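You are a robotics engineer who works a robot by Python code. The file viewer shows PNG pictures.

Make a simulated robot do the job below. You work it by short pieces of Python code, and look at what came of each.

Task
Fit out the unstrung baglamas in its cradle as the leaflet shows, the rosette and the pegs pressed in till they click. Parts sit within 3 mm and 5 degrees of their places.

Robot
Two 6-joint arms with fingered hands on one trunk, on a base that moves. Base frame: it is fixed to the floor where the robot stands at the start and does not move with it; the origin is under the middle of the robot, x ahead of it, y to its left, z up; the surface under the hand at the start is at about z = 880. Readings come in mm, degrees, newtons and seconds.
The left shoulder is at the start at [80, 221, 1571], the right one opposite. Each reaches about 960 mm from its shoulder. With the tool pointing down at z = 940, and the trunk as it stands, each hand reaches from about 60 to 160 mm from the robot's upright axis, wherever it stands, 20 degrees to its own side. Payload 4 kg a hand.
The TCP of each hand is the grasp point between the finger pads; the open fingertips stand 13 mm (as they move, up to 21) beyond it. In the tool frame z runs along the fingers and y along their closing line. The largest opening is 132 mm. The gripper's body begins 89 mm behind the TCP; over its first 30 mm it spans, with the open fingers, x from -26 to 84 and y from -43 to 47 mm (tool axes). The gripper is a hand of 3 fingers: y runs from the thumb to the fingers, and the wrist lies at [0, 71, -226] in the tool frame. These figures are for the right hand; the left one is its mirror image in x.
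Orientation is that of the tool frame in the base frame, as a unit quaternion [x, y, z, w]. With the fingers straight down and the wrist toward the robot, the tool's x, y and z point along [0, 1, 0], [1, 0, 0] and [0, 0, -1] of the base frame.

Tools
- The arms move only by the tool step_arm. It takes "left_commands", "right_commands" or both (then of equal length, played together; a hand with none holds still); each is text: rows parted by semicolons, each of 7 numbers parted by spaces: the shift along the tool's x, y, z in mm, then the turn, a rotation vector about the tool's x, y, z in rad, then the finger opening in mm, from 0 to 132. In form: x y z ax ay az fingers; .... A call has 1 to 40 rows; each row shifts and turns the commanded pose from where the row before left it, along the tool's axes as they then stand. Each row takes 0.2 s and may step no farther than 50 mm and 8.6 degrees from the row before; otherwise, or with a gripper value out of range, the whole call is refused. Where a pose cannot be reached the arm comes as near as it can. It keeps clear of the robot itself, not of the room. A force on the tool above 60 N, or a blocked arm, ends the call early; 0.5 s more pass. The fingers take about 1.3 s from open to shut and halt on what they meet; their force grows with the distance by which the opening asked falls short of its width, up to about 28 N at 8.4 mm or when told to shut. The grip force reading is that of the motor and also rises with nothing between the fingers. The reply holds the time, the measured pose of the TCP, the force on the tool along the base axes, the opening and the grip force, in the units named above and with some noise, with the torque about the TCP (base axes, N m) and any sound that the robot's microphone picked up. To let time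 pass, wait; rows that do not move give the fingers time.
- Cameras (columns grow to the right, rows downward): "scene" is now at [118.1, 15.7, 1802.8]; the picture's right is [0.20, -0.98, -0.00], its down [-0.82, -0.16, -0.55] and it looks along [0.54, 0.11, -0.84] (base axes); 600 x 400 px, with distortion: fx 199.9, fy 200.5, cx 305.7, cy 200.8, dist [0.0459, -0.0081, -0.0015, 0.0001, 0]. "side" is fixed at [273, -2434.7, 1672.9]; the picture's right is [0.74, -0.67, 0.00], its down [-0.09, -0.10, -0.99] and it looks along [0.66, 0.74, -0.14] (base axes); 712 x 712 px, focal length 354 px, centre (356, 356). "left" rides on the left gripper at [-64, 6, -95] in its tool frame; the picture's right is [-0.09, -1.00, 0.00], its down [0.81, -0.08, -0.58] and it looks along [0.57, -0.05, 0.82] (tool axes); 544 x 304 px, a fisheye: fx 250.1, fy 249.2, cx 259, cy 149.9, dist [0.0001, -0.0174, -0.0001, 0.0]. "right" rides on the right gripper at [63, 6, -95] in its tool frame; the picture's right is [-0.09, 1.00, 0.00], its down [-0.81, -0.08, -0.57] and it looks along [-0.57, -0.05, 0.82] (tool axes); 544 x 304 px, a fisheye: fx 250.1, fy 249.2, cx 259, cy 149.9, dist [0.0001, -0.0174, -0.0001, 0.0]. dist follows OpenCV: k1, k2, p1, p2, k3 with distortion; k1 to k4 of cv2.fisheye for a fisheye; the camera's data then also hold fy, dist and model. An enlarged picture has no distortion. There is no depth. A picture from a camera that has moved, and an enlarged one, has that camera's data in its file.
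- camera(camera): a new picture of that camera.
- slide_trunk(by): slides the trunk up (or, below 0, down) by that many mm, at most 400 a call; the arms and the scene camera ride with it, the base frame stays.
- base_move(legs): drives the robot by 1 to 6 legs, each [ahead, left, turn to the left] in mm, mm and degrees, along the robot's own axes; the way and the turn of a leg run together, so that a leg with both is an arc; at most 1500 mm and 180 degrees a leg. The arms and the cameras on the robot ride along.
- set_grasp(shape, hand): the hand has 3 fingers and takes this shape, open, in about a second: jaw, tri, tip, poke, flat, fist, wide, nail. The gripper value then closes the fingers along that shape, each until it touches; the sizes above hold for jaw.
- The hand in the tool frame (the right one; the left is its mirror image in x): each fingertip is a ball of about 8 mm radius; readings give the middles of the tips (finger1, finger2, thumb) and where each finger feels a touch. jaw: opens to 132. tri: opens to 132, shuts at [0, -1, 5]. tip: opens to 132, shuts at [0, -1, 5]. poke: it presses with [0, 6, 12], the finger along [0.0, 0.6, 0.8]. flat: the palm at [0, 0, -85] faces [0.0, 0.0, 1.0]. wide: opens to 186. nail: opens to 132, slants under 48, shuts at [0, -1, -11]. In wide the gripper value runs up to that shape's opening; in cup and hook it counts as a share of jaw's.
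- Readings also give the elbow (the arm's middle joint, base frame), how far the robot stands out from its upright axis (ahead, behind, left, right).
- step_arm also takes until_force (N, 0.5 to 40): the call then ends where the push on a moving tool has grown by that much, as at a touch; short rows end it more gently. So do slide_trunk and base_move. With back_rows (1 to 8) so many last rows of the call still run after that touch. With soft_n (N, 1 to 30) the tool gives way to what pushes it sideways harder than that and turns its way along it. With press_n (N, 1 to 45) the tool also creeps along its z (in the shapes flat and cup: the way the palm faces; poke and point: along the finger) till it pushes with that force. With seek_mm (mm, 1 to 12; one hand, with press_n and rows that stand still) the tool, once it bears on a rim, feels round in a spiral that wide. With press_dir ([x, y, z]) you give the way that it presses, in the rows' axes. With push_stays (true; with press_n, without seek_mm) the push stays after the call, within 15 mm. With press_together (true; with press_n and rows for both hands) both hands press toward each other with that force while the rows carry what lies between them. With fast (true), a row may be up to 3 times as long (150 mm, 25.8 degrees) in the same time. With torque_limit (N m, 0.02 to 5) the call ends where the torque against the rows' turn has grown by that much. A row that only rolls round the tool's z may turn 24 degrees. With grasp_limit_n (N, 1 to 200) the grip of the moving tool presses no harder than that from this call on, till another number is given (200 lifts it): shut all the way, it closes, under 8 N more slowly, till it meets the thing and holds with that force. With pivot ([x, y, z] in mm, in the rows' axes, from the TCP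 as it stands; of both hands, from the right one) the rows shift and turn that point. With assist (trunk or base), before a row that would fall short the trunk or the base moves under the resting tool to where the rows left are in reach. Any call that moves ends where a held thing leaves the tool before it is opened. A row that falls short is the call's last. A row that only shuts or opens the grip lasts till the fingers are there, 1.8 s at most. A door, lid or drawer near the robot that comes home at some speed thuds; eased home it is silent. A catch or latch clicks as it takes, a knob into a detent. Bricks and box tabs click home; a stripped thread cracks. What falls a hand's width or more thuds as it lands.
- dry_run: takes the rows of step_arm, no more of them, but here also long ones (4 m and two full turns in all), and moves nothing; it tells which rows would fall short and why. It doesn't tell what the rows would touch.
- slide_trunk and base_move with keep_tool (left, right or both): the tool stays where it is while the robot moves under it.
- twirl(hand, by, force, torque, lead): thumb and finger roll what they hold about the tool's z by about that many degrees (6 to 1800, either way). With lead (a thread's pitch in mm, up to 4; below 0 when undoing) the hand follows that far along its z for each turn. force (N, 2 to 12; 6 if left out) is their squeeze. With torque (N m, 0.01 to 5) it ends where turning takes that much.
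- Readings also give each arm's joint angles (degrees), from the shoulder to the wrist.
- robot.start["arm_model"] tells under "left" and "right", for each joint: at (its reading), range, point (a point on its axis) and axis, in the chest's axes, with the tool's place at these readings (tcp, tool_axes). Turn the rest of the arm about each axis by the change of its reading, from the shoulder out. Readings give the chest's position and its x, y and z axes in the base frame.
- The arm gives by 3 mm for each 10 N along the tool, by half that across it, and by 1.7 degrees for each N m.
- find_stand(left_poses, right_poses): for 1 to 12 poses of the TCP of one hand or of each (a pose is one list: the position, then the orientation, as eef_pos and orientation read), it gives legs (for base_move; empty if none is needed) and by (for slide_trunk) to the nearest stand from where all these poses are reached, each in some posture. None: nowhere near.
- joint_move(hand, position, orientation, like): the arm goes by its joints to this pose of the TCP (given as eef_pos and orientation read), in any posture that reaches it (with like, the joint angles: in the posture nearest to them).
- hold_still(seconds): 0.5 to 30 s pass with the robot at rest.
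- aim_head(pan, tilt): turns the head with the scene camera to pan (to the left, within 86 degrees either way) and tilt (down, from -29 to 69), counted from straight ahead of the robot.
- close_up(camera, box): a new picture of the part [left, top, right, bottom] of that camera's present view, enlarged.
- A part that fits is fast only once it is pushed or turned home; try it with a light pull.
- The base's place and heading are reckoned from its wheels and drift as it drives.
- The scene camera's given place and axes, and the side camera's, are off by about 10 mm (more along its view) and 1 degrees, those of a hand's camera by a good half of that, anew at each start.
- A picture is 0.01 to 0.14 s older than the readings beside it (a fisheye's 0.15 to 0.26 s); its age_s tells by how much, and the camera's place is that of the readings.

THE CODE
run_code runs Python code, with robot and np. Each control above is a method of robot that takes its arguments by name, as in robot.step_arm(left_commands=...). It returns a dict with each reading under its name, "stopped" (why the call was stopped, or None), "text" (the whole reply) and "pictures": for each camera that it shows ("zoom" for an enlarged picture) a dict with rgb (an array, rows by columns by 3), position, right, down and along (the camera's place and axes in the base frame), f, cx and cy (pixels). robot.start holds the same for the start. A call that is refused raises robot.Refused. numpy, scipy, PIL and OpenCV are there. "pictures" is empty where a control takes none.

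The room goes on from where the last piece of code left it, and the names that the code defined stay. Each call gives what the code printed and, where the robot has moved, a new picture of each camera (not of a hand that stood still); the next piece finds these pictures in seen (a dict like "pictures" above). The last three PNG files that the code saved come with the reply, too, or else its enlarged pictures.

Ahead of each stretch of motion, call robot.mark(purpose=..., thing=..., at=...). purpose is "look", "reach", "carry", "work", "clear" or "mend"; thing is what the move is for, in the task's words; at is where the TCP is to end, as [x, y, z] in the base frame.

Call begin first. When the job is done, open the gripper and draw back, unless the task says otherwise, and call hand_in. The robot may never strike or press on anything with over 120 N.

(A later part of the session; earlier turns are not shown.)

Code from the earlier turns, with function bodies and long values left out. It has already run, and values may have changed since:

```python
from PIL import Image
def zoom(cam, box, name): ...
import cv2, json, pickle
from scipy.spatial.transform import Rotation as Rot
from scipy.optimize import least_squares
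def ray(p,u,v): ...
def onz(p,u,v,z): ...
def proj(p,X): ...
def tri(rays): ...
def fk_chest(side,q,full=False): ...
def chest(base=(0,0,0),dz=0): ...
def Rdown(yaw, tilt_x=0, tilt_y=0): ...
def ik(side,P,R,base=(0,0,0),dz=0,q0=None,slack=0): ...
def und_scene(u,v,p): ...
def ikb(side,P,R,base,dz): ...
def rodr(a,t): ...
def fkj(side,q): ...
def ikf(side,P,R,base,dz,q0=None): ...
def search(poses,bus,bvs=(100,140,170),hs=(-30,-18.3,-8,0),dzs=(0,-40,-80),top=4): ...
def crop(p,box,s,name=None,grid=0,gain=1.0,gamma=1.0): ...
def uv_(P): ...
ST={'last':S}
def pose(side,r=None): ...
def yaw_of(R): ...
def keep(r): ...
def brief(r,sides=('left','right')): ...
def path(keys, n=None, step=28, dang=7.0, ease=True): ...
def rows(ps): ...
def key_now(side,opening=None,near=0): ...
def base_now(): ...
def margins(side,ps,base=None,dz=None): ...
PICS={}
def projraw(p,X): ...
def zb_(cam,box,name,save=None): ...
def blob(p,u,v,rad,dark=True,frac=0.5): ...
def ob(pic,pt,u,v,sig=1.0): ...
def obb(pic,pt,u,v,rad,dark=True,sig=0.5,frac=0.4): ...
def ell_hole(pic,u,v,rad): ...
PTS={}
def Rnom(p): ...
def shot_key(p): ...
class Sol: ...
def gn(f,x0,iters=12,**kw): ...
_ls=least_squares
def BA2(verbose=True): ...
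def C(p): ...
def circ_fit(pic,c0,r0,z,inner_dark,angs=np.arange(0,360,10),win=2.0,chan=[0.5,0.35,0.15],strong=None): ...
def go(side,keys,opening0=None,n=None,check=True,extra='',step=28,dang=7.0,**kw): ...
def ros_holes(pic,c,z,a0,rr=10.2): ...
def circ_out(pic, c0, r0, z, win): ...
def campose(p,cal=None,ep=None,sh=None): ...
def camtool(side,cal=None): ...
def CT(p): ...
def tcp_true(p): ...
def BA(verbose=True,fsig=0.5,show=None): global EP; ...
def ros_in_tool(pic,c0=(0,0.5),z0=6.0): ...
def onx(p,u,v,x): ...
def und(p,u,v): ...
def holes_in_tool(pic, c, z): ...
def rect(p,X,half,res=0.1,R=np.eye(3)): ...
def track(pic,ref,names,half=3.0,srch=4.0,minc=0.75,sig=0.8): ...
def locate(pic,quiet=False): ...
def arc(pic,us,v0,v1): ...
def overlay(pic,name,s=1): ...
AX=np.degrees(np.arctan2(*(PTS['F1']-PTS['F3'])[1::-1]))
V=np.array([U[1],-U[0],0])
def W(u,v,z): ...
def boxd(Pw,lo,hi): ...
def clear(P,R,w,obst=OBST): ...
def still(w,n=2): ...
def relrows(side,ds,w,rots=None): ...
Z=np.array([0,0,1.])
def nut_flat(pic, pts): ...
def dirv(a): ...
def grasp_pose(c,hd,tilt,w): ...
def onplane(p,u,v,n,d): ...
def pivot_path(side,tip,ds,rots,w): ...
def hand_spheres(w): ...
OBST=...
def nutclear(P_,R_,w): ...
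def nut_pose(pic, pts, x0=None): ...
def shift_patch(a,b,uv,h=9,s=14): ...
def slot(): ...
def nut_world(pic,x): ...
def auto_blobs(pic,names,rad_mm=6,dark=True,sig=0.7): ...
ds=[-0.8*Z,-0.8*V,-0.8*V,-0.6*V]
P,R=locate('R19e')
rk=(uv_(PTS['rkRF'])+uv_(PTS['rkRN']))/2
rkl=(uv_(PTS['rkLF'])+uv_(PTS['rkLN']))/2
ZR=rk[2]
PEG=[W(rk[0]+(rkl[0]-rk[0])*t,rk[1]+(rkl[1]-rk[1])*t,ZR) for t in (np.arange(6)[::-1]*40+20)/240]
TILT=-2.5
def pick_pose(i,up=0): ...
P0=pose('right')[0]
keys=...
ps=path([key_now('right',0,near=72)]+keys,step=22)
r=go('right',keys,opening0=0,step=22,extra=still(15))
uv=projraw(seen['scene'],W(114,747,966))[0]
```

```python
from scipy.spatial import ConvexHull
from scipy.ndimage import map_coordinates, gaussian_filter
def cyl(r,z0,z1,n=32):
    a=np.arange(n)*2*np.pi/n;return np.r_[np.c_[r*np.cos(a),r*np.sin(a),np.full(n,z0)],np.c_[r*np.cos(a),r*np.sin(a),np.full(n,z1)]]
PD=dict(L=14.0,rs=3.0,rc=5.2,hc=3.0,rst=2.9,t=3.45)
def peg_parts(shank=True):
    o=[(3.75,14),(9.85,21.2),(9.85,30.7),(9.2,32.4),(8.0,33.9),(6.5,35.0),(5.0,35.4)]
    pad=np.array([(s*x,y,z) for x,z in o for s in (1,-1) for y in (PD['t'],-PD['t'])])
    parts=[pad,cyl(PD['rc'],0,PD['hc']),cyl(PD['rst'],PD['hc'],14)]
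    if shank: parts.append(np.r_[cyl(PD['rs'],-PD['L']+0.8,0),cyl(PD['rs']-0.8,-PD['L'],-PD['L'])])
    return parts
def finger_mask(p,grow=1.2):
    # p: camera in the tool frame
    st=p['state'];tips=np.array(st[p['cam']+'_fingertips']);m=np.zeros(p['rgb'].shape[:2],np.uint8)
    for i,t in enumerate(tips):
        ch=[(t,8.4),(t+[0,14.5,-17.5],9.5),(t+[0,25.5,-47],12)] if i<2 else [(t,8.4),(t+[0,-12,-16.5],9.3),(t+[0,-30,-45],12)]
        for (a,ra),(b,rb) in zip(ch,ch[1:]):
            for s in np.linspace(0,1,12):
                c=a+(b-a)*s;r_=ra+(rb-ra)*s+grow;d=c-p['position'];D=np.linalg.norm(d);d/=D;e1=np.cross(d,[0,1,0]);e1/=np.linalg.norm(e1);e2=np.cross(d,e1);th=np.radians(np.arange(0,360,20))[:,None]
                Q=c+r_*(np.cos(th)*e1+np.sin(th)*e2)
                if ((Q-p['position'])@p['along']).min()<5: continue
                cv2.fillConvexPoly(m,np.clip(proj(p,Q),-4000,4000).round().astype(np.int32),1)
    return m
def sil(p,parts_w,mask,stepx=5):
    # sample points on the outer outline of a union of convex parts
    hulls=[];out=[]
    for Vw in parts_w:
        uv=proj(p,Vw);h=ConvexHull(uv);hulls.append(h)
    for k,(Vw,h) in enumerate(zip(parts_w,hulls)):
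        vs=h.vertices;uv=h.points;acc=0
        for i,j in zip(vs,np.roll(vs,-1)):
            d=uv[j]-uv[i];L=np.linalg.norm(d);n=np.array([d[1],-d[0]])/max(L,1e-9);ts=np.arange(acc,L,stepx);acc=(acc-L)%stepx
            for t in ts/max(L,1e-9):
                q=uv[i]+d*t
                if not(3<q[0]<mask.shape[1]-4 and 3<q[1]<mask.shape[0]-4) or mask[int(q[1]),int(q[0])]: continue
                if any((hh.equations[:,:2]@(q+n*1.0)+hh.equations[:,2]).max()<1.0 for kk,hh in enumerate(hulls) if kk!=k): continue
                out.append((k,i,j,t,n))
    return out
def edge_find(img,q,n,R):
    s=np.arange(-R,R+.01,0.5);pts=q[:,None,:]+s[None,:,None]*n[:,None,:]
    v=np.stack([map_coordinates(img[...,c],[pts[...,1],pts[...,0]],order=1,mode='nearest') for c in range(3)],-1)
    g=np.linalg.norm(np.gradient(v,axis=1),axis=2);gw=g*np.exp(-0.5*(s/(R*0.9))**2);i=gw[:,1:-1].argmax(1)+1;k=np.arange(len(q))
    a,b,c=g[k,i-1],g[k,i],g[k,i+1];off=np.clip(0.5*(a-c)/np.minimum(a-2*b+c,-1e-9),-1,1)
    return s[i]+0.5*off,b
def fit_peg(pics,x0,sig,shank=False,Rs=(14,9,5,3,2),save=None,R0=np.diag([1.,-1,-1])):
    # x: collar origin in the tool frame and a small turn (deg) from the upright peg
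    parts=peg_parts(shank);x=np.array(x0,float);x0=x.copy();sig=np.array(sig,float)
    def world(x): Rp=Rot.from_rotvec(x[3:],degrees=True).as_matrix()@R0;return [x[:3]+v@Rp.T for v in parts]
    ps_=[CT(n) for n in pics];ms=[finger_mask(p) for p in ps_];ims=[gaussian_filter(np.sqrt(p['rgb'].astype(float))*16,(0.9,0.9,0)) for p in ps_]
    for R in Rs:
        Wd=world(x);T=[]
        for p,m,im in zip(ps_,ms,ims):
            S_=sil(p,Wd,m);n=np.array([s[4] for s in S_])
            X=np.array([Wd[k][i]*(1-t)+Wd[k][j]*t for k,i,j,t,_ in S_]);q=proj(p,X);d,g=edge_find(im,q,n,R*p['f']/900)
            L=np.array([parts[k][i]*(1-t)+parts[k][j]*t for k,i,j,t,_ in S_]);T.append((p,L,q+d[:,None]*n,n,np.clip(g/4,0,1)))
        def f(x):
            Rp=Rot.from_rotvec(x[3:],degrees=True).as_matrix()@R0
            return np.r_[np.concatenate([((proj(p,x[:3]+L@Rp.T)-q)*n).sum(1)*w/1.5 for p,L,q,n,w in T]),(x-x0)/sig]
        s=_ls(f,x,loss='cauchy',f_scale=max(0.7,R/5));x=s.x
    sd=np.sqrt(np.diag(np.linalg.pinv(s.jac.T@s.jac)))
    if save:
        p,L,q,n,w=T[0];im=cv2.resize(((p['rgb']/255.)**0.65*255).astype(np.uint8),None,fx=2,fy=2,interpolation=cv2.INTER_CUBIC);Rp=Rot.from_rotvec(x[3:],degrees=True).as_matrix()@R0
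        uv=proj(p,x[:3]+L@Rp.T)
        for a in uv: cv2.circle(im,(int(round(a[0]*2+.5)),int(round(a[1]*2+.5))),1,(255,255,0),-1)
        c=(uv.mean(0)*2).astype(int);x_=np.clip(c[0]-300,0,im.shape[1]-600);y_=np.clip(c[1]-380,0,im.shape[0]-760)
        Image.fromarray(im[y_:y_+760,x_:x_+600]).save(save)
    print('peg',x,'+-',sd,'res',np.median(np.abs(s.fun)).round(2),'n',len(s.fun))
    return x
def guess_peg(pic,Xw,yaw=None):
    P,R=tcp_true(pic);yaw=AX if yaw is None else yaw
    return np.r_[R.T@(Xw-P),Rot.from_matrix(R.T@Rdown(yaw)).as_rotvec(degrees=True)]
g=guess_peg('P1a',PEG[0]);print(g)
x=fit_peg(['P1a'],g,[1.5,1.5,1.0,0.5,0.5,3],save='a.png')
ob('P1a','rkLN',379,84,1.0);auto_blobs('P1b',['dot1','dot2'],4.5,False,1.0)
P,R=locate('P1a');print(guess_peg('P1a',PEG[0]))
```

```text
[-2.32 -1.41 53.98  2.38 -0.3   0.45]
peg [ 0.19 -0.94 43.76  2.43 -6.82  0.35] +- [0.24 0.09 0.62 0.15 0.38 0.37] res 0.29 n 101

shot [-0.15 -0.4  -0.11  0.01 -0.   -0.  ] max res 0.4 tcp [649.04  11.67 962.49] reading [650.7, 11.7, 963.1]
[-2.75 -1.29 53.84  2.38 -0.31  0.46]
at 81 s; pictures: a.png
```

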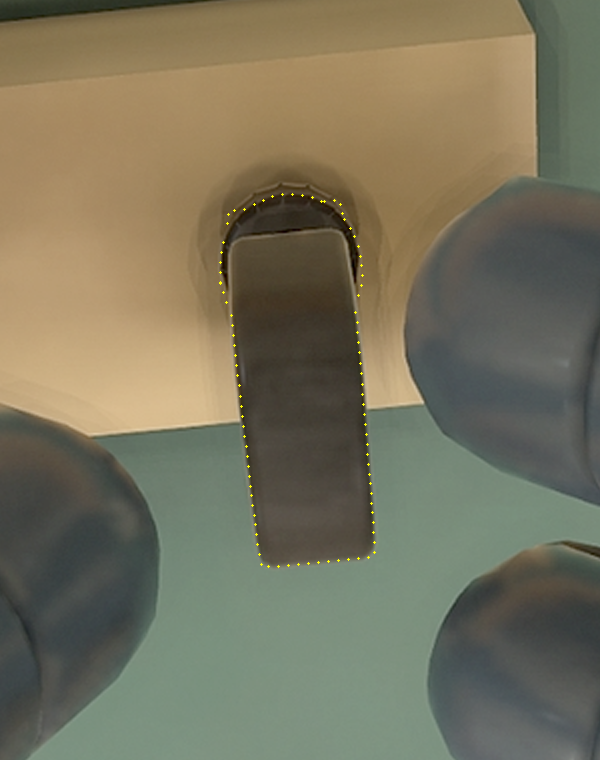

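```python
PD=dict(L=14.0,rs=3.0,rc=5.4,hc=3.0,rst=2.9,t=3.9,w=9.9,top=35.4,z0=14.0,z1=21.2)
def peg_parts(shank=True,PD=PD):
    w,tp=PD['w'],PD['top']
    o=[(3.75,PD['z0']),(w,PD['z1']),(w,tp-4.7),(w-0.65,tp-3.0),(w-1.85,tp-1.5),(w-3.35,tp-0.4),(w-4.85,tp)]
    pad=np.array([(s*(x-b),y*(PD['t']-0.35+b),z-b*(1 if z>25 else -1)) for x,z in o for s in (1,-1) for y in (1,-1) for b in (0,0.35)])
    parts=[pad,cyl(PD['rc'],0,PD['hc']),cyl(PD['rst'],PD['hc'],PD['z0']+0.5)]
    if shank: parts.append(np.r_[cyl(PD['rs'],-PD['L']+PD.get('ch',0.8),0),cyl(PD['rs']-PD.get('cr',0.8),-PD['L'],-PD['L'])])
    return parts
def rob(e,c): return np.sign(e)*c*np.sqrt(np.log1p((e/c)**2))
def prep(p): return gaussian_filter(np.sqrt(p['rgb'].astype(float))*16,(0.9,0.9,0))
zb_('right',[95,85,205,165],'P1c')
R0=np.diag([1.,-1,-1]);Rw=Rdown(AX)@R0
views=[('P1a',0),('P1c',1),('P1c',2),('P1b',3),('R5c',5),('R2a',5)]
keys_=['rc','rst','t','w','top','z0','z1'];x=np.r_[[PD[k] for k in keys_],np.zeros(3*len(views))];x0=x.copy()
def wparts(x,j):
    D=dict(PD);D.update(zip(keys_,x[:7]));d=x[7+3*j:10+3*j]
    return [PEG[views[j][1]]+d+v@Rw.T for v in peg_parts(False,D)]
VV=[(C(n),finger_mask(CT(n)),prep(PICS[n])) for n,_ in views]
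for R in (9,6,4,3):
    T=[]
    for j,(p,m,im) in enumerate(VV):
        Wd=wparts(x,j);S_=sil(p,Wd,m,4);n=np.array([s[4] for s in S_]);X=np.array([Wd[k][i]*(1-t)+Wd[k][jj]*t for k,i,jj,t,_ in S_]);q=proj(p,X);d,g=edge_find(im,q,n,max(2,R*p['f']/900));T.append((S_,q+d[:,None]*n,n,np.clip(g/4,0,1)))
    def f(x):
        o=[]
        for j,((p,m,im),(S_,q,n,w)) in enumerate(zip(VV,T)):
            Wd=wparts(x,j);X=np.array([Wd[k][i]*(1-t)+Wd[k][jj]*t for k,i,jj,t,_ in S_]);o.append(rob(((proj(p,X)-q)*n).sum(1)*w/1.5,max(0.7,R/5)))
        return np.r_[np.concatenate(o),(x[:7]-x0[:7])/0.5,x[7:]/np.tile([.4,.4,.2],len(views))]
    x=_ls(f,x).x
print(dict(zip(keys_,x[:7].round(2))),x[7:].reshape(-1,3))
PD.update(zip(keys_,x[:7]))
out=[]
for j in (0,1,2,4):
    p=VV[j][0];im=((p['rgb']/255.)**0.6*255).astype(np.uint8);Wd=wparts(x,j);S_=T[j][0];uv=proj(p,np.array([Wd[k][i]*(1-t)+Wd[k][jj]*t for k,i,jj,t,_ in S_]))
    c=uv.mean(0).astype(int);h=int(np.abs(uv-c).max()+12);im=cv2.copyMakeBorder(im,200,200,200,200,0)[c[1]+200-h:c[1]+200+h,c[0]+200-h:c[0]+200+h];s_=450/(2*h);im=cv2.resize(im,(450,450),interpolation=cv2.INTER_CUBIC)
    for a in (uv-c+h+.5)*s_: cv2.circle(im,(int(a[0]),int(a[1])),1,(255,255,0),-1)
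    out.append(im)
Image.fromarray(np.vstack([np.hstack(out[:2]),np.hstack(out[2:])])).save('a.png')
```

```text
P1c f 943 (544, 544)
{'rc': np.float64(5.33), 'rst': np.float64(2.97), 't': np.float64(3.88), 'w': np.float64(9.8), 'top': np.float64(35.6), 'z0': np.float64(14.07), 'z1': np.float64(21.12)} [[ 0.13 -0.18 -0.  ]
 [ 0.01 -0.29  0.  ]
 [-0.15 -0.33  0.06]
 [-0.18 -0.31  0.08]
 [ 0.23 -0.19 -0.05]
 [ 0.17  0.06  0.06]]
at 81 s; pictures: a.png
```

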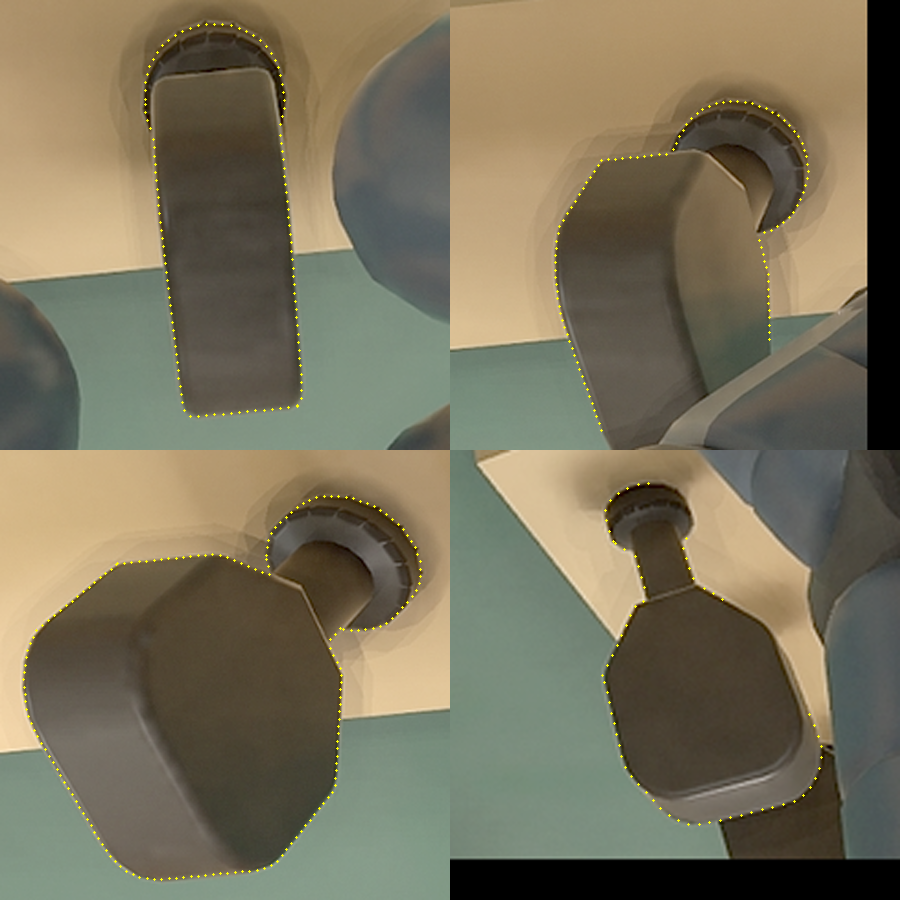

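```python
print(PD); print(list(PICS.keys())[-12:])
r=robot.camera(camera='right');Image.fromarray(r['pictures']['right']['rgb']).resize((1088,608)).save('r.png')
for n in list(PICS.keys())[-3:]: print(n,PICS[n]['f'],PICS[n]['rgb'].shape,PICS[n]['cx'],PICS[n]['cy'])
```

```text
{'L': 14.0, 'rs': 3.0, 'rc': np.float64(5.328990656866541), 'hc': 3.0, 'rst': np.float64(2.9675437650220973), 't': np.float64(3.875260277676959), 'w': np.float64(9.796084865093613), 'top': np.float64(35.60303651913389), 'z0': np.float64(14.066542874504346), 'z1': np.float64(21.119815559885623)}
['R17e', 'R17f', 'S3', 'C5', 'R18c', 'R19d', 'R19e', 'R19f', 'P1a', 'P1b', 'C6', 'P1c']
P1b 312.8 (544, 544, 3) 444.2 349.0
C6 3258.4 (396, 600, 3) -76.1 10.8
P1c 943.0 (544, 544, 3) 751.1 387.4
at 81 s; pictures: r.png
```

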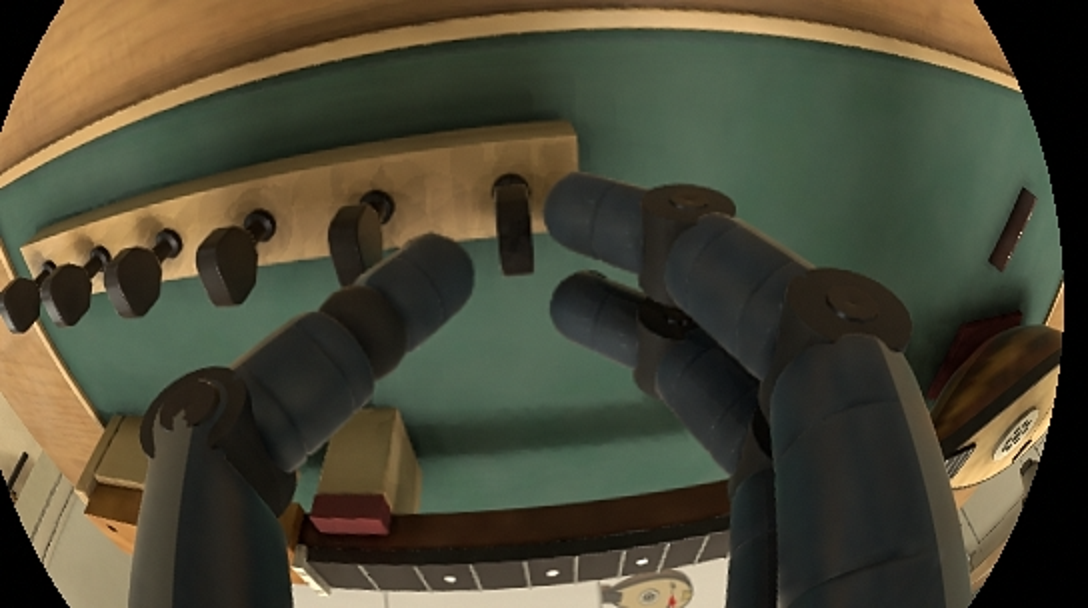

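```python
def fit_peg(pics,x0,sig,shank=False,Rs=(14,9,5,3,2),save=None,R0=np.diag([1.,-1,-1]),quiet=False,parts=None,extra_mask=None):
    parts=parts or peg_parts(shank);x=np.array(x0,float);x0=x.copy();sig=np.array(sig,float)
    def world(x): Rp=Rot.from_rotvec(x[3:],degrees=True).as_matrix()@R0;return [x[:3]+v@Rp.T for v in parts]
    ps_=[CT(n) for n in pics];ms=[finger_mask(p) for p in ps_];ims=[prep(p) for p in ps_]
    for R in Rs:
        Wd=world(x);T=[]
        for p,m,im in zip(ps_,ms,ims):
            S_=sil(p,Wd,m);n=np.array([s[4] for s in S_])
            X=np.array([Wd[k][i]*(1-t)+Wd[k][j]*t for k,i,j,t,_ in S_]);q=proj(p,X);d,g=edge_find(im,q,n,max(2,R*p['f']/900))
            L=np.array([parts[k][i]*(1-t)+parts[k][j]*t for k,i,j,t,_ in S_]);T.append((p,L,q+d[:,None]*n,n,np.clip(g/4,0,1)))
        def f(x):
            Rp=Rot.from_rotvec(x[3:],degrees=True).as_matrix()@R0
            return np.r_[rob(np.concatenate([((proj(p,x[:3]+L@Rp.T)-q)*n).sum(1)*w/1.5 for p,L,q,n,w in T]),max(0.7,R/5)),(x-x0)/sig]
        s=_ls(f,x);x=s.x
    sd=np.sqrt(np.diag(np.linalg.pinv(s.jac.T@s.jac)))
    if save:
        p,L,q,n,w=T[0];im=cv2.resize(((p['rgb']/255.)**0.6*255).astype(np.uint8),None,fx=2,fy=2,interpolation=cv2.INTER_CUBIC);Rp=Rot.from_rotvec(x[3:],degrees=True).as_matrix()@R0
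        uv=proj(p,x[:3]+L@Rp.T)
        for a in uv: cv2.circle(im,(int(round(a[0]*2+.5)),int(round(a[1]*2+.5))),1,(255,255,0),-1)
        c=(uv.mean(0)*2).astype(int);x_=int(np.clip(c[0]-300,0,max(0,im.shape[1]-600)));y_=int(np.clip(c[1]-380,0,max(0,im.shape[0]-760)))
        Image.fromarray(im[y_:y_+760,x_:x_+600]).save(save)
    if not quiet: print('peg',x,'+-',sd,'res',np.median(np.abs(s.fun)).round(2),'n',len(s.fun))
    return x
zb_('right',[205,60,305,160],'P1d')
g=guess_peg('P1d',PEG[0]);print('guess',g)
x=fit_peg(['P1d'],g,[2,2,1,.2,.2,2],save='a.png')
P,R=pose('right');print(P,R.round(3));print(R.T@[0,0,-28]);print(tcp_true('P1d')[0],pick_pose(0));print(ST['last']['right_fingertips'])
```

```text
P1d f 1280 (544, 544)
guess [-2.75 -1.29 53.84  2.38 -0.31  0.46]
peg [-3.69 -1.5  54.66  2.41 -0.68  0.37] +- [0.15 0.05 0.31 0.08 0.17 0.2 ] res 0.38 n 141
[650.7  11.7 963.1] [[-0.95  0.3   0.01]
 [ 0.3   0.95  0.04]
 [ 0.    0.04 -1.  ]]
[-0.12 -1.17 27.98]
[649.04  11.67 962.49] [651.83  12.3  941.46]
[[11.4, 15.5, 5.3], [-11.8, 14.7, 5.3], [0.4, -15.2, 4.1]]
at 81 s; pictures: a.png
```

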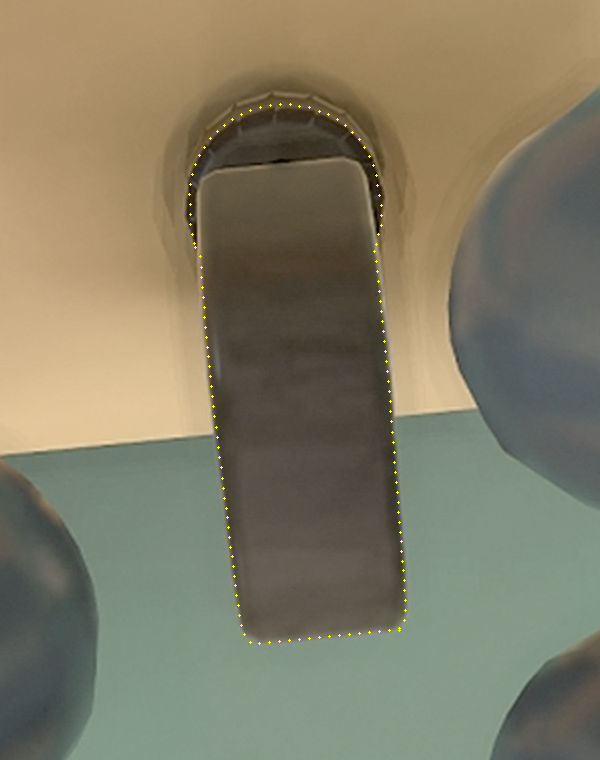

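```python
P,R=pose('right');d=R@np.array([-3.0,0.6,21.1]);print(d)
robot.mark(purpose='reach',thing='peg 1',at=list(map(float,pick_pose(0))))
h=d*[1,1,0]
r=keep(robot.step_arm(right_commands=relrows('right',[h*0.7+[0,0,d[2]*0.3],h*0.3+[0,0,d[2]*0.45],[0,0,d[2]*0.25]],15)+still(15,2)));brief(r,('right',))
zb_('right',[200,75,320,195],'P1e')
x=fit_peg(['P1e'],[-0.1,-1.9,32.8,2.4,-0.3,0.4],[2,2,.7,.2,.2,2],save='a.png')
```

```text
[  3.22   0.54 -21.07]
t 82.4 stopped None
  right [652.1  11.9 943.4] yaw 72.5 z [ 0.01  0.04 -1.  ] F [0.2, 0.2, 0.7] T [0.0, 0.0, 0.0] w 14.5 g 0.0 q [-45.4, 36.1, 0.0, 40.3, -26.4, -103.2, -45.4]
  > left_mean force: [-0.5, 0.21, -0.36]
  > right_mean force: [0.09, -0.03, 0.02]
  > right joints allow a turn about the tool's z of: [220.0, -120.0]
P1e f 1077 (544, 544)
peg [ 0.97 -3.5  34.48  2.48 -0.61  0.33] +- [0.16 0.06 0.25 0.09 0.17 0.2 ] res 0.34 n 124
at 82 s; pictures: scene, right, side, a.png
```

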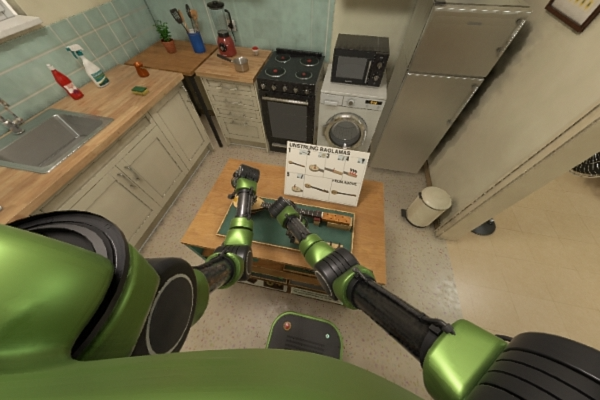

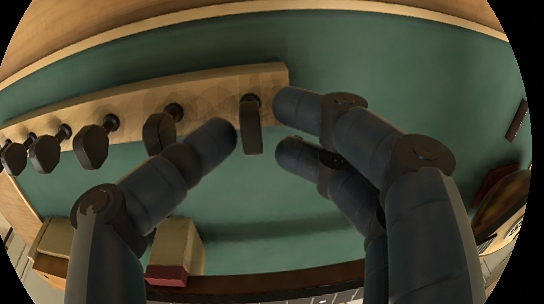

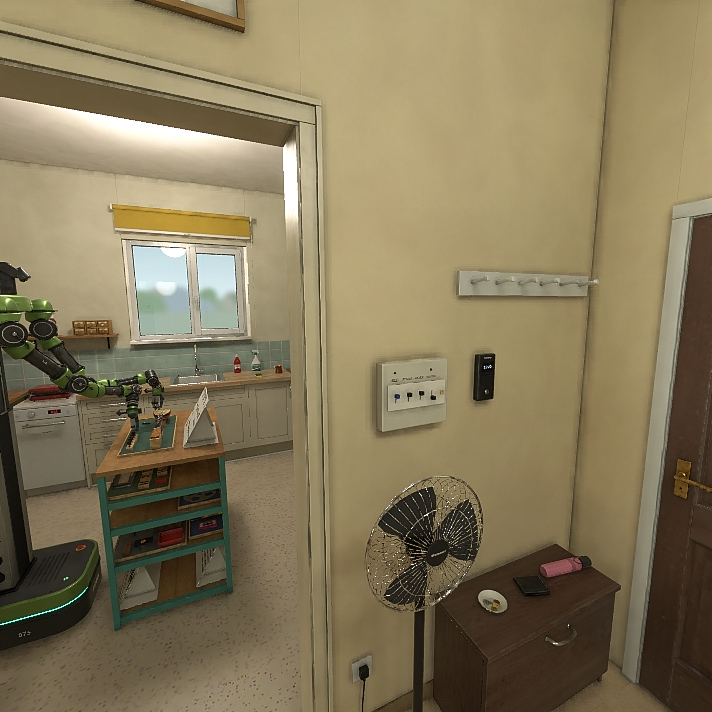

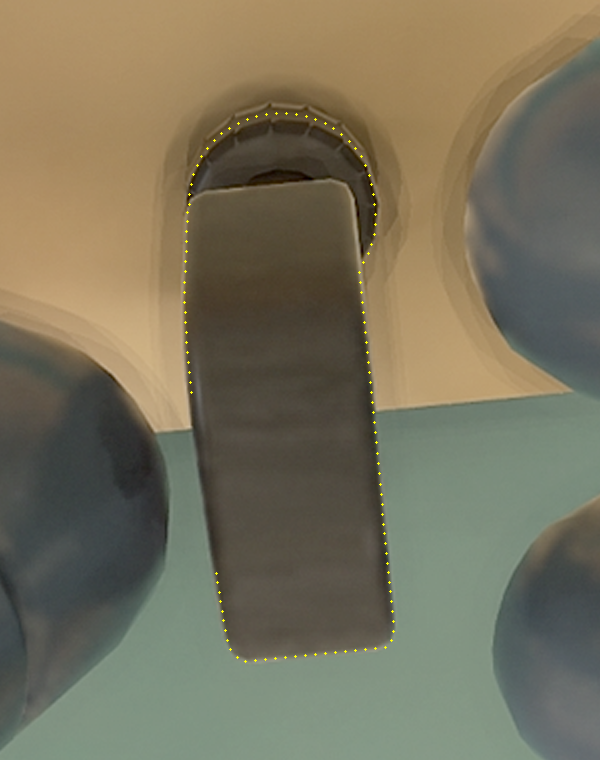

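```python
r=keep(robot.step_arm(right_commands='1.0 -2.0 1.3 0 0 0 15; 0 0 0 0 0 0 15; 0 0 0 0 0 0 0; 0 0 0 0 0 0 0; 0 0 0 0 0 0 0',grasp_limit_n=6));brief(r,('right',));ST['open_right']=0
print(r['right_fingertips'])
zb_('right',[200,75,320,195],'P1f')
x=fit_peg(['P1f'],[0,-1.5,33,2.4,-0.3,0.4],[2,2,.7,2,2,2],save='a.png')
```

```text
t 84.3 stopped None
  right [651.8  11.8 940.9] yaw 72.5 z [ 0.01  0.04 -1.  ] F [-0.3, 0.2, -1.1] T [-0.05, -0.01, -0.01] w 4.1 g 6.5 q [-45.4, 35.8, 0.0, 40.3, -26.4, -103.0, -45.3]
  > left_mean force: [-0.03, 0.08, -0.14]
  > right_mean force: [0.0, 0.05, 0.1]
  > right_touch: [[11.2, 3.2, 4.6], [-8.5, 5.0, 4.8], [1.5, -4.3, 4.3]]
  > right joints allow a turn about the tool's z of: [220.0, -120.0]
[[12.3, 9.9, 5.1], [-12.0, 10.8, 5.0], [0.4, -10.7, 3.7]]
P1f f 1077 (544, 544)
peg [-0.35 -2.39 33.06  3.44  2.53 -4.85] +- [0.22 0.08 0.53 0.2  0.51 0.41] res 0.34 n 71
at 84 s; pictures: scene, right, side, a.png
```

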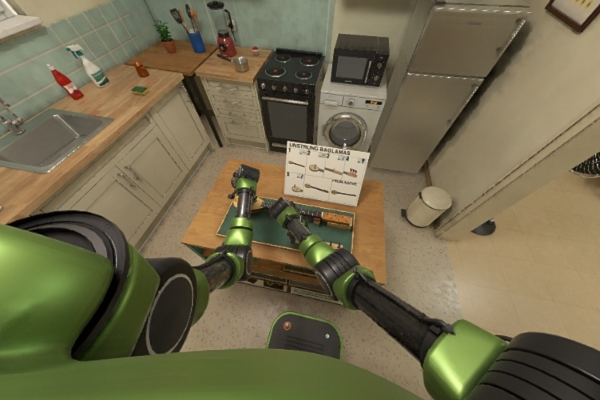

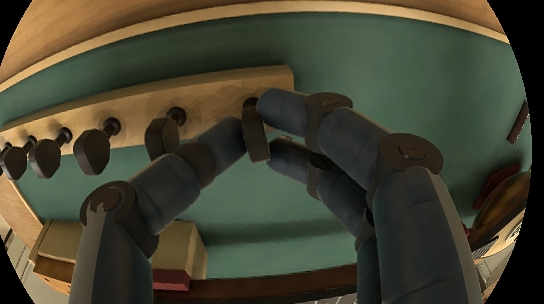

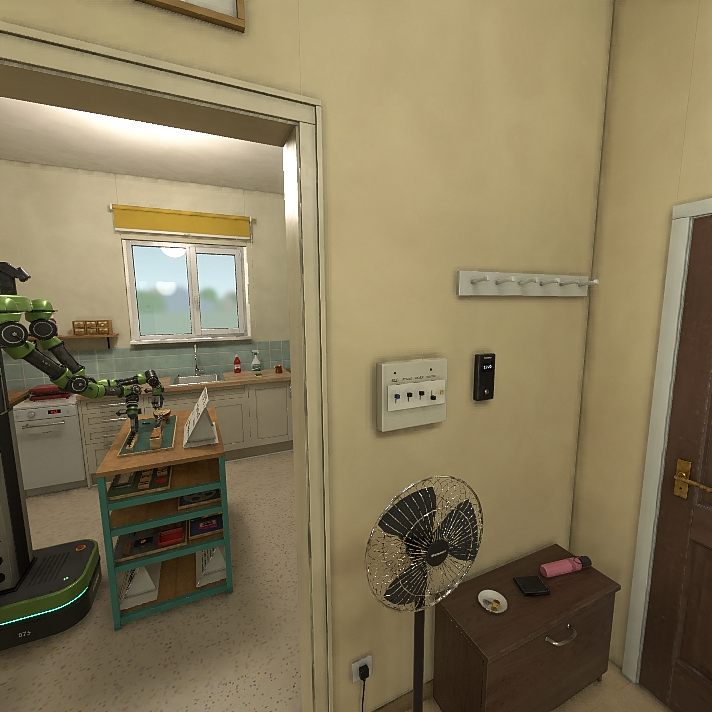

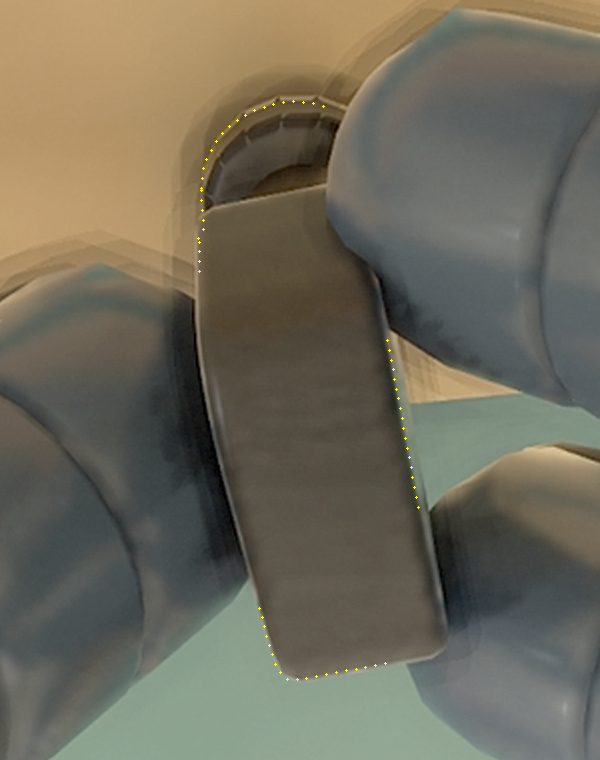

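```python
zb_('right',[200,75,320,195],'P1g')
for yz in (-5,-8):
    x=fit_peg(['P1g','P1f'],[0,-2.2,33,2.4,-0.3,yz],[2,2,.7,2,2,4],save='a.png')
```

```text
P1g f 1077 (544, 544)
peg [-1.41 -2.44 33.5   3.5   1.04 -5.4 ] +- [0.2  0.05 0.49 0.13 0.44 0.29] res 0.2 n 130
peg [-0.64 -2.44 33.77  3.35  3.16 -5.36] +- [0.18 0.06 0.45 0.14 0.43 0.3 ] res 0.28 n 134
at 84 s; pictures: a.png
```

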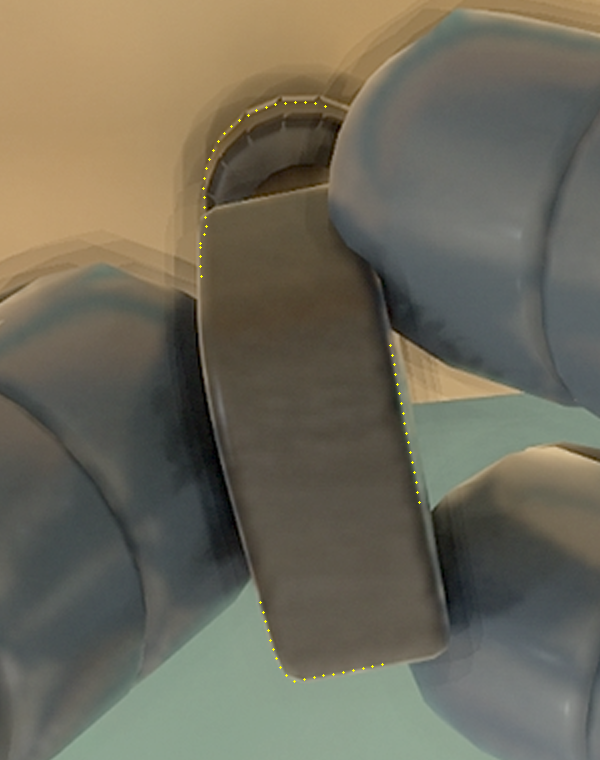

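```python
def ypr(R,near):
    def f(x): return Rot.from_matrix(Rdown(*x).T@R).as_rotvec()
    x=least_squares(f,[yaw_of(R),0,0],xtol=1e-12).x;x[0]=near+(x[0]-near+180)%360-180;return x
def tool_for(x,Xw,yaw):
    # tool pose that puts the held peg's collar origin at Xw, upright, with this yaw
    Rt=Rdown(yaw)@Rot.from_rotvec(x[3:],degrees=True).as_matrix().T
    return np.array(Xw)-Rt@x[:3],Rt
def keyfor(x,Xw,yaw,w=0):
    P,R=tool_for(x,Xw,yaw);return (P,*ypr(R,yaw),w)
xp=np.array([-0.6,-2.4,33.3,3.0,0.5,-6.5])
YI=AX+90
kend=keyfor(xp,PTS['F1']+[0,0,26],YI);print(kend)
P0=pose('right')[0]
keys=[(P0+[0,0,12],72.5,-2.5,0,0),(P0+[0,0,22],72.5,-2.5,0,0),(W(205,645,982),88,-2.5,0,0),(W(140,715,1022),130,-2.5,0,0),kend]
k0=key_now('right',0,near=72);ps=path([k0]+keys,step=28)
print(len(ps));print(margins('right',ps))
for P,R,g in ps: print(uv_(P+R@[0,0,50]).round(0),(P+R@[0,0,50])[2].round(0),round(yaw_of(R)))
print(OBST if len(str(OBST))<1500 else len(OBST))
print(pose('left'))
```

```text
(array([ 746.03, -149.54, 1020.49]), np.float64(155.57991654365082), np.float64(-3.021937418490832), np.float64(-0.3287482639930744), 0)
20
(array([13., 11., 10.,  8.,  8., 10., 12., 15., 17., 20., 23., 27., 30., 34., 38., 41., 42., 37., 31., 27.]), array([ -25.,   25.,    0.,   71.,  -20.,  -65., -145.]))
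[214. 616. 891.] 891.0 73
[214. 617. 897.] 897.0 73
[214. 617. 905.] 905.0 72
[214. 617. 912.] 912.0 72
[213. 620. 918.] 918.0 74
[212. 629. 924.] 924.0 79
[209. 641. 930.] 930.0 86
[204. 650. 936.] 936.0 91
[197. 660. 943.] 943.0 97
[188. 670. 951.] 951.0 104
[177. 681. 959.] 959.0 110
[166. 692. 965.] 965.0 117
[154. 702. 970.] 970.0 123
[143. 711. 972.] 972.0 129
[133. 720. 972.] 972.0 134
[123. 728. 972.] 972.0 140
[113. 736. 972.] 972.0 144
[103. 742. 971.] 971.0 149
[ 95. 748. 971.] 971.0 152
[ 88. 753. 971.] 971.0 156
{'rack': (array([ -8.19, 601.87, 891.4 ]), array([231.81, 631.87, 908.55])), 'peg6': (array([  8.31, 606.87, 922.55]), array([ 15.31, 626.87, 943.55])), 'peg5': (array([ 48.31, 606.87, 922.55]), array([ 55.31, 626.87, 943.55])), 'rim': (array([-58.5, 500. , 880. ]), array([-52.4, 800. , 895. ])), 'head': (array([-24. , 726.5, 940. ]), array([112. , 770. , 961.3])), 'block': (array([-36.5, 723. , 890. ]), array([ 82, 772, 951]))}
(array([ 848.7,  242.8, 1002.6]), array([[ 0.78, -0.63, -0.  ],
       [-0.63, -0.78, -0.  ],
       [-0.  ,  0.  , -1.  ]]))
at 84 s; pictures: none, as the robot has not moved
```

```python
robot.mark(purpose='carry',thing='peg 1',at=list(map(float,PTS['F1']+[0,0,33])))
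kend=keyfor(xp,PTS['F1']+[0,0,25],YI)
keys=[(P0+[0,0,11],72.5,-2.5,0,0),(P0+[0,0,22],72.5,-2.5,0,0),(W(205,645,984),88,-2.5,0,0),(W(140,715,1026),130,-2.5,0,0),kend]
r=go('right',keys,opening0=0,extra=still(0,2))
zb_('right',[195,55,325,185],'P1h');zb_('right',[150,10,390,250],'P1i','b.png')
x=fit_peg(['P1h'],xp,[2,2,.7,3,3,4],save='a.png',shank=True)
```

```text
t 88.9 stopped None
  right [ 744.2 -149.9 1018. ] yaw 155.3 z [-0.04  0.03 -1.  ] F [-0.2, -0.2, -0.1] T [-0.01, 0.03, -0.01] w 3.6 g 6.4 q [-25.5, 24.3, 0.0, 72.8, -20.4, -65.3, -144.7]
  > left_mean force: [-0.16, 0.02, 0.39]
  > right_mean force: [0.28, 0.27, 0.0]
  > right_touch: [[11.2, 3.8, 5.1], [-8.0, 5.0, 5.2], [0.5, -4.3, 3.9]]
  > right joints allow a turn about the tool's z of: [100.0, -20.0]
  rows 19 min margin 8.0 err [-1.83 -0.36 -1.49] tips [[12.3, 9.9, 5.1], [-12.0, 10.8, 5.0], [0.4, -10.7, 3.7]]
P1h f 971 (544, 544)
P1i f 455 (544, 544)
peg [ 0.5  -1.83 32.68  2.36  3.05 -6.66] +- [0.25 0.06 0.5  0.13 0.35 0.43] res 0.18 n 69
at 89 s; pictures: scene, right, side, b.png, a.png
```

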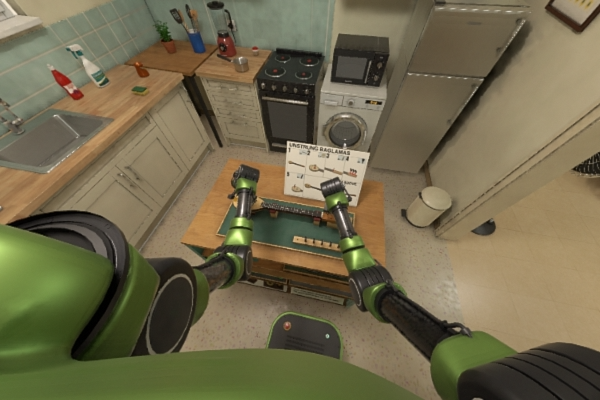

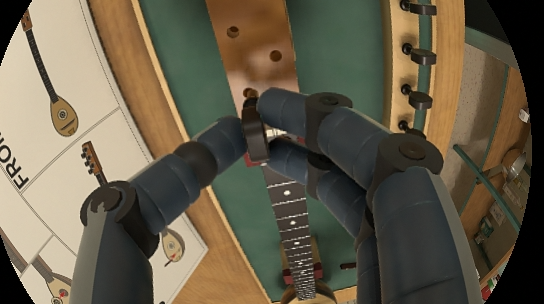

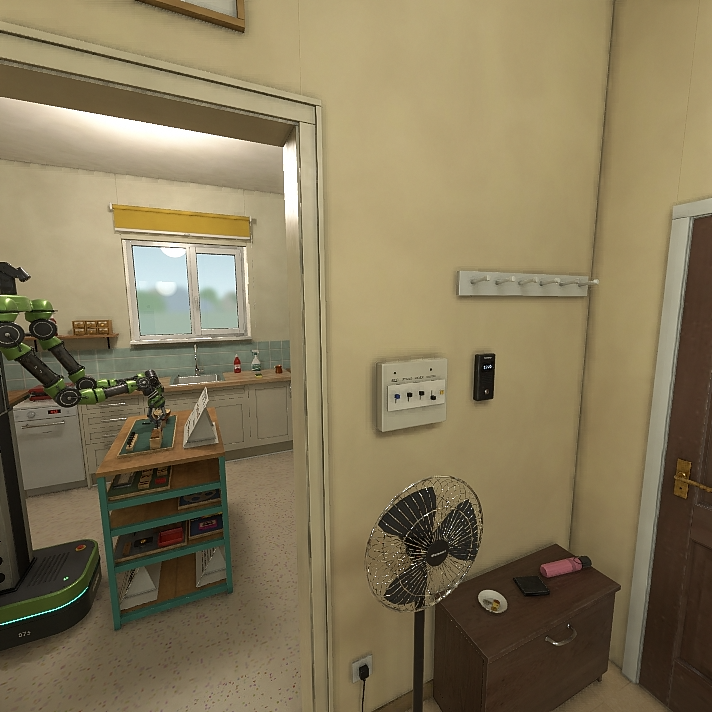

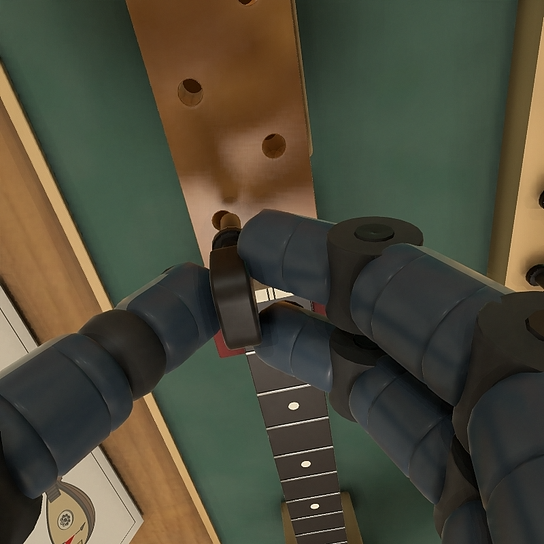

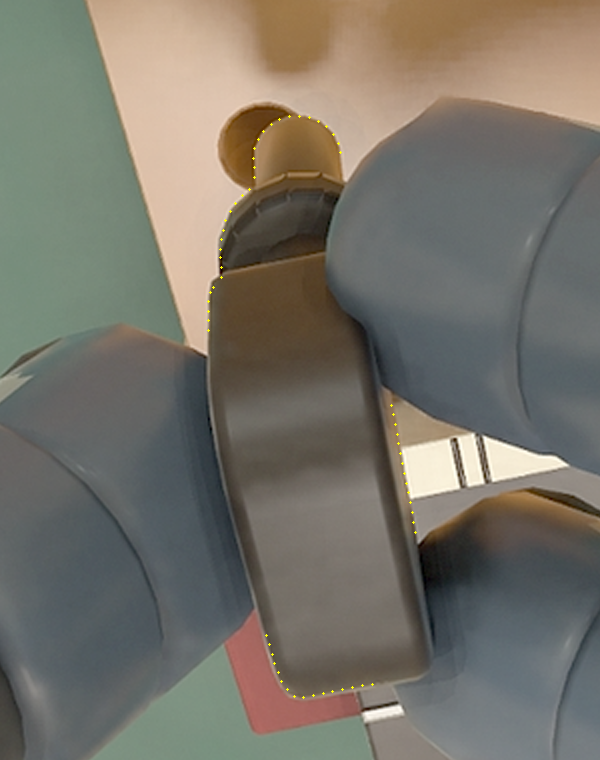

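```python
auto_blobs('P1i',['F2','N1','dot1'][:2],4)
auto_blobs('P1i',['dot1','dot2'],4.5,False)
Pt,Rt=locate('P1i')
Xp=Pt+Rt@np.array([0,-2,30])
for cam,hw in (('scene',16),('left',22),('side',12)):
    r=robot.camera(camera=cam);p=dict(r['pictures'][cam]);p['cam']=cam
    uv=projraw(p,Xp);print(cam,uv)
    uv=np.ravel(uv)
    try: zb_(cam,[uv[0]-hw,uv[1]-hw,uv[0]+hw,uv[1]+hw],'P1'+cam,cam+'.png')
    except Exception as e: print(e)
```

```text
F2 [ 1.3 -1.9]; N1 [-0.7  3.7]; 
dot1 [-0.6  1.2]; dot2 [-0.3  1. ]; 
shot [-0.05 -0.29  0.19  0.02  0.04 -0.08] max res 3.9 tcp [ 743.86 -149.99 1018.07] reading [744.2, -149.9, 1018.0]
scene [[329.2  208.02]]
P1scene f 2482 (396, 600)
left [[ -0.3  214.77]]
-22.296335546941123 is not a number from 0 to 544
side [[156.22 424.38]]
P1side f 5661 (712, 712)
at 89 s; pictures: scene.png, side.png
```

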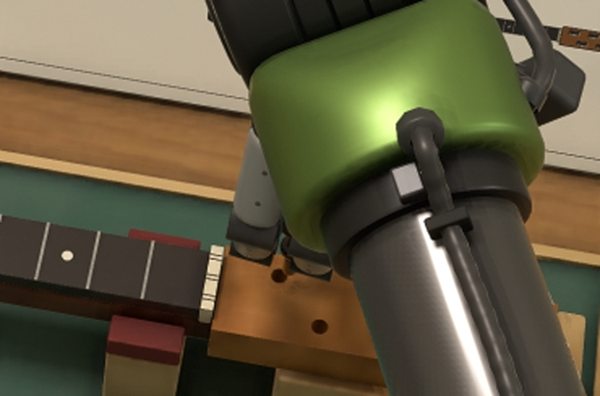

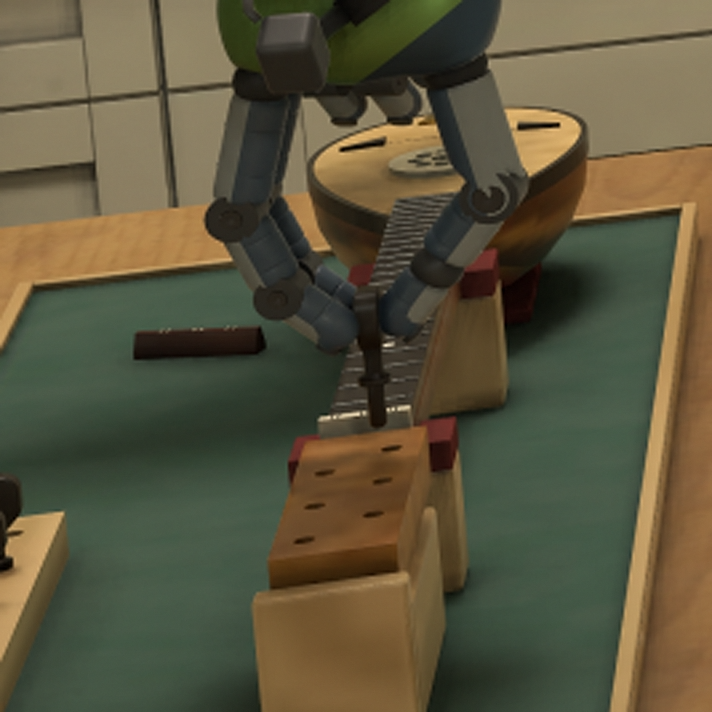

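```python
def draw_peg(pic,x,Pt,Rt,box,s,name,pts=(),off=(0,0),gamma=0.7):
    p=C(pic);Rp=Rot.from_rotvec(x[3:],degrees=True).as_matrix()@np.diag([1.,-1,-1])
    Wd=[Pt+(x[:3]+v@Rp.T)@Rt.T for v in peg_parts(True)]
    a=crop(PICS[pic],box,s,gamma=gamma)
    for q in Wd:
        uv=proj(p,q)+off;h=ConvexHull(uv);pp=((uv[h.vertices]-box[:2]+.5)*s-.5)
        cv2.polylines(a,[(pp*16).astype(np.int32)],True,(255,255,0),1,cv2.LINE_AA,4)
    for n in pts:
        uv=(proj(p,PTS[n])+off-box[:2]+.5)*s-.5;cv2.drawMarker(a,tuple(int(round(t)) for t in uv),(0,255,255),cv2.MARKER_CROSS,8,1)
    Image.fromarray(a).save(name);return a
HN=['F1','F2','F3','N1','N2','N3']
x=np.array([0.5,-1.83,32.68,2.36,3.05,-6.66])
draw_peg('P1side',x,Pt,Rt,[280,270,450,560],3,'a.png',HN)
draw_peg('P1scene',x,Pt,Rt,[200,200,360,350],5,'b.png',HN)
crop(PICS['P1side'],[320,270,430,470],5,'c.png',grid=10,gamma=0.6);
```

```text
at 89 s; pictures: a.png, b.png, c.png
```

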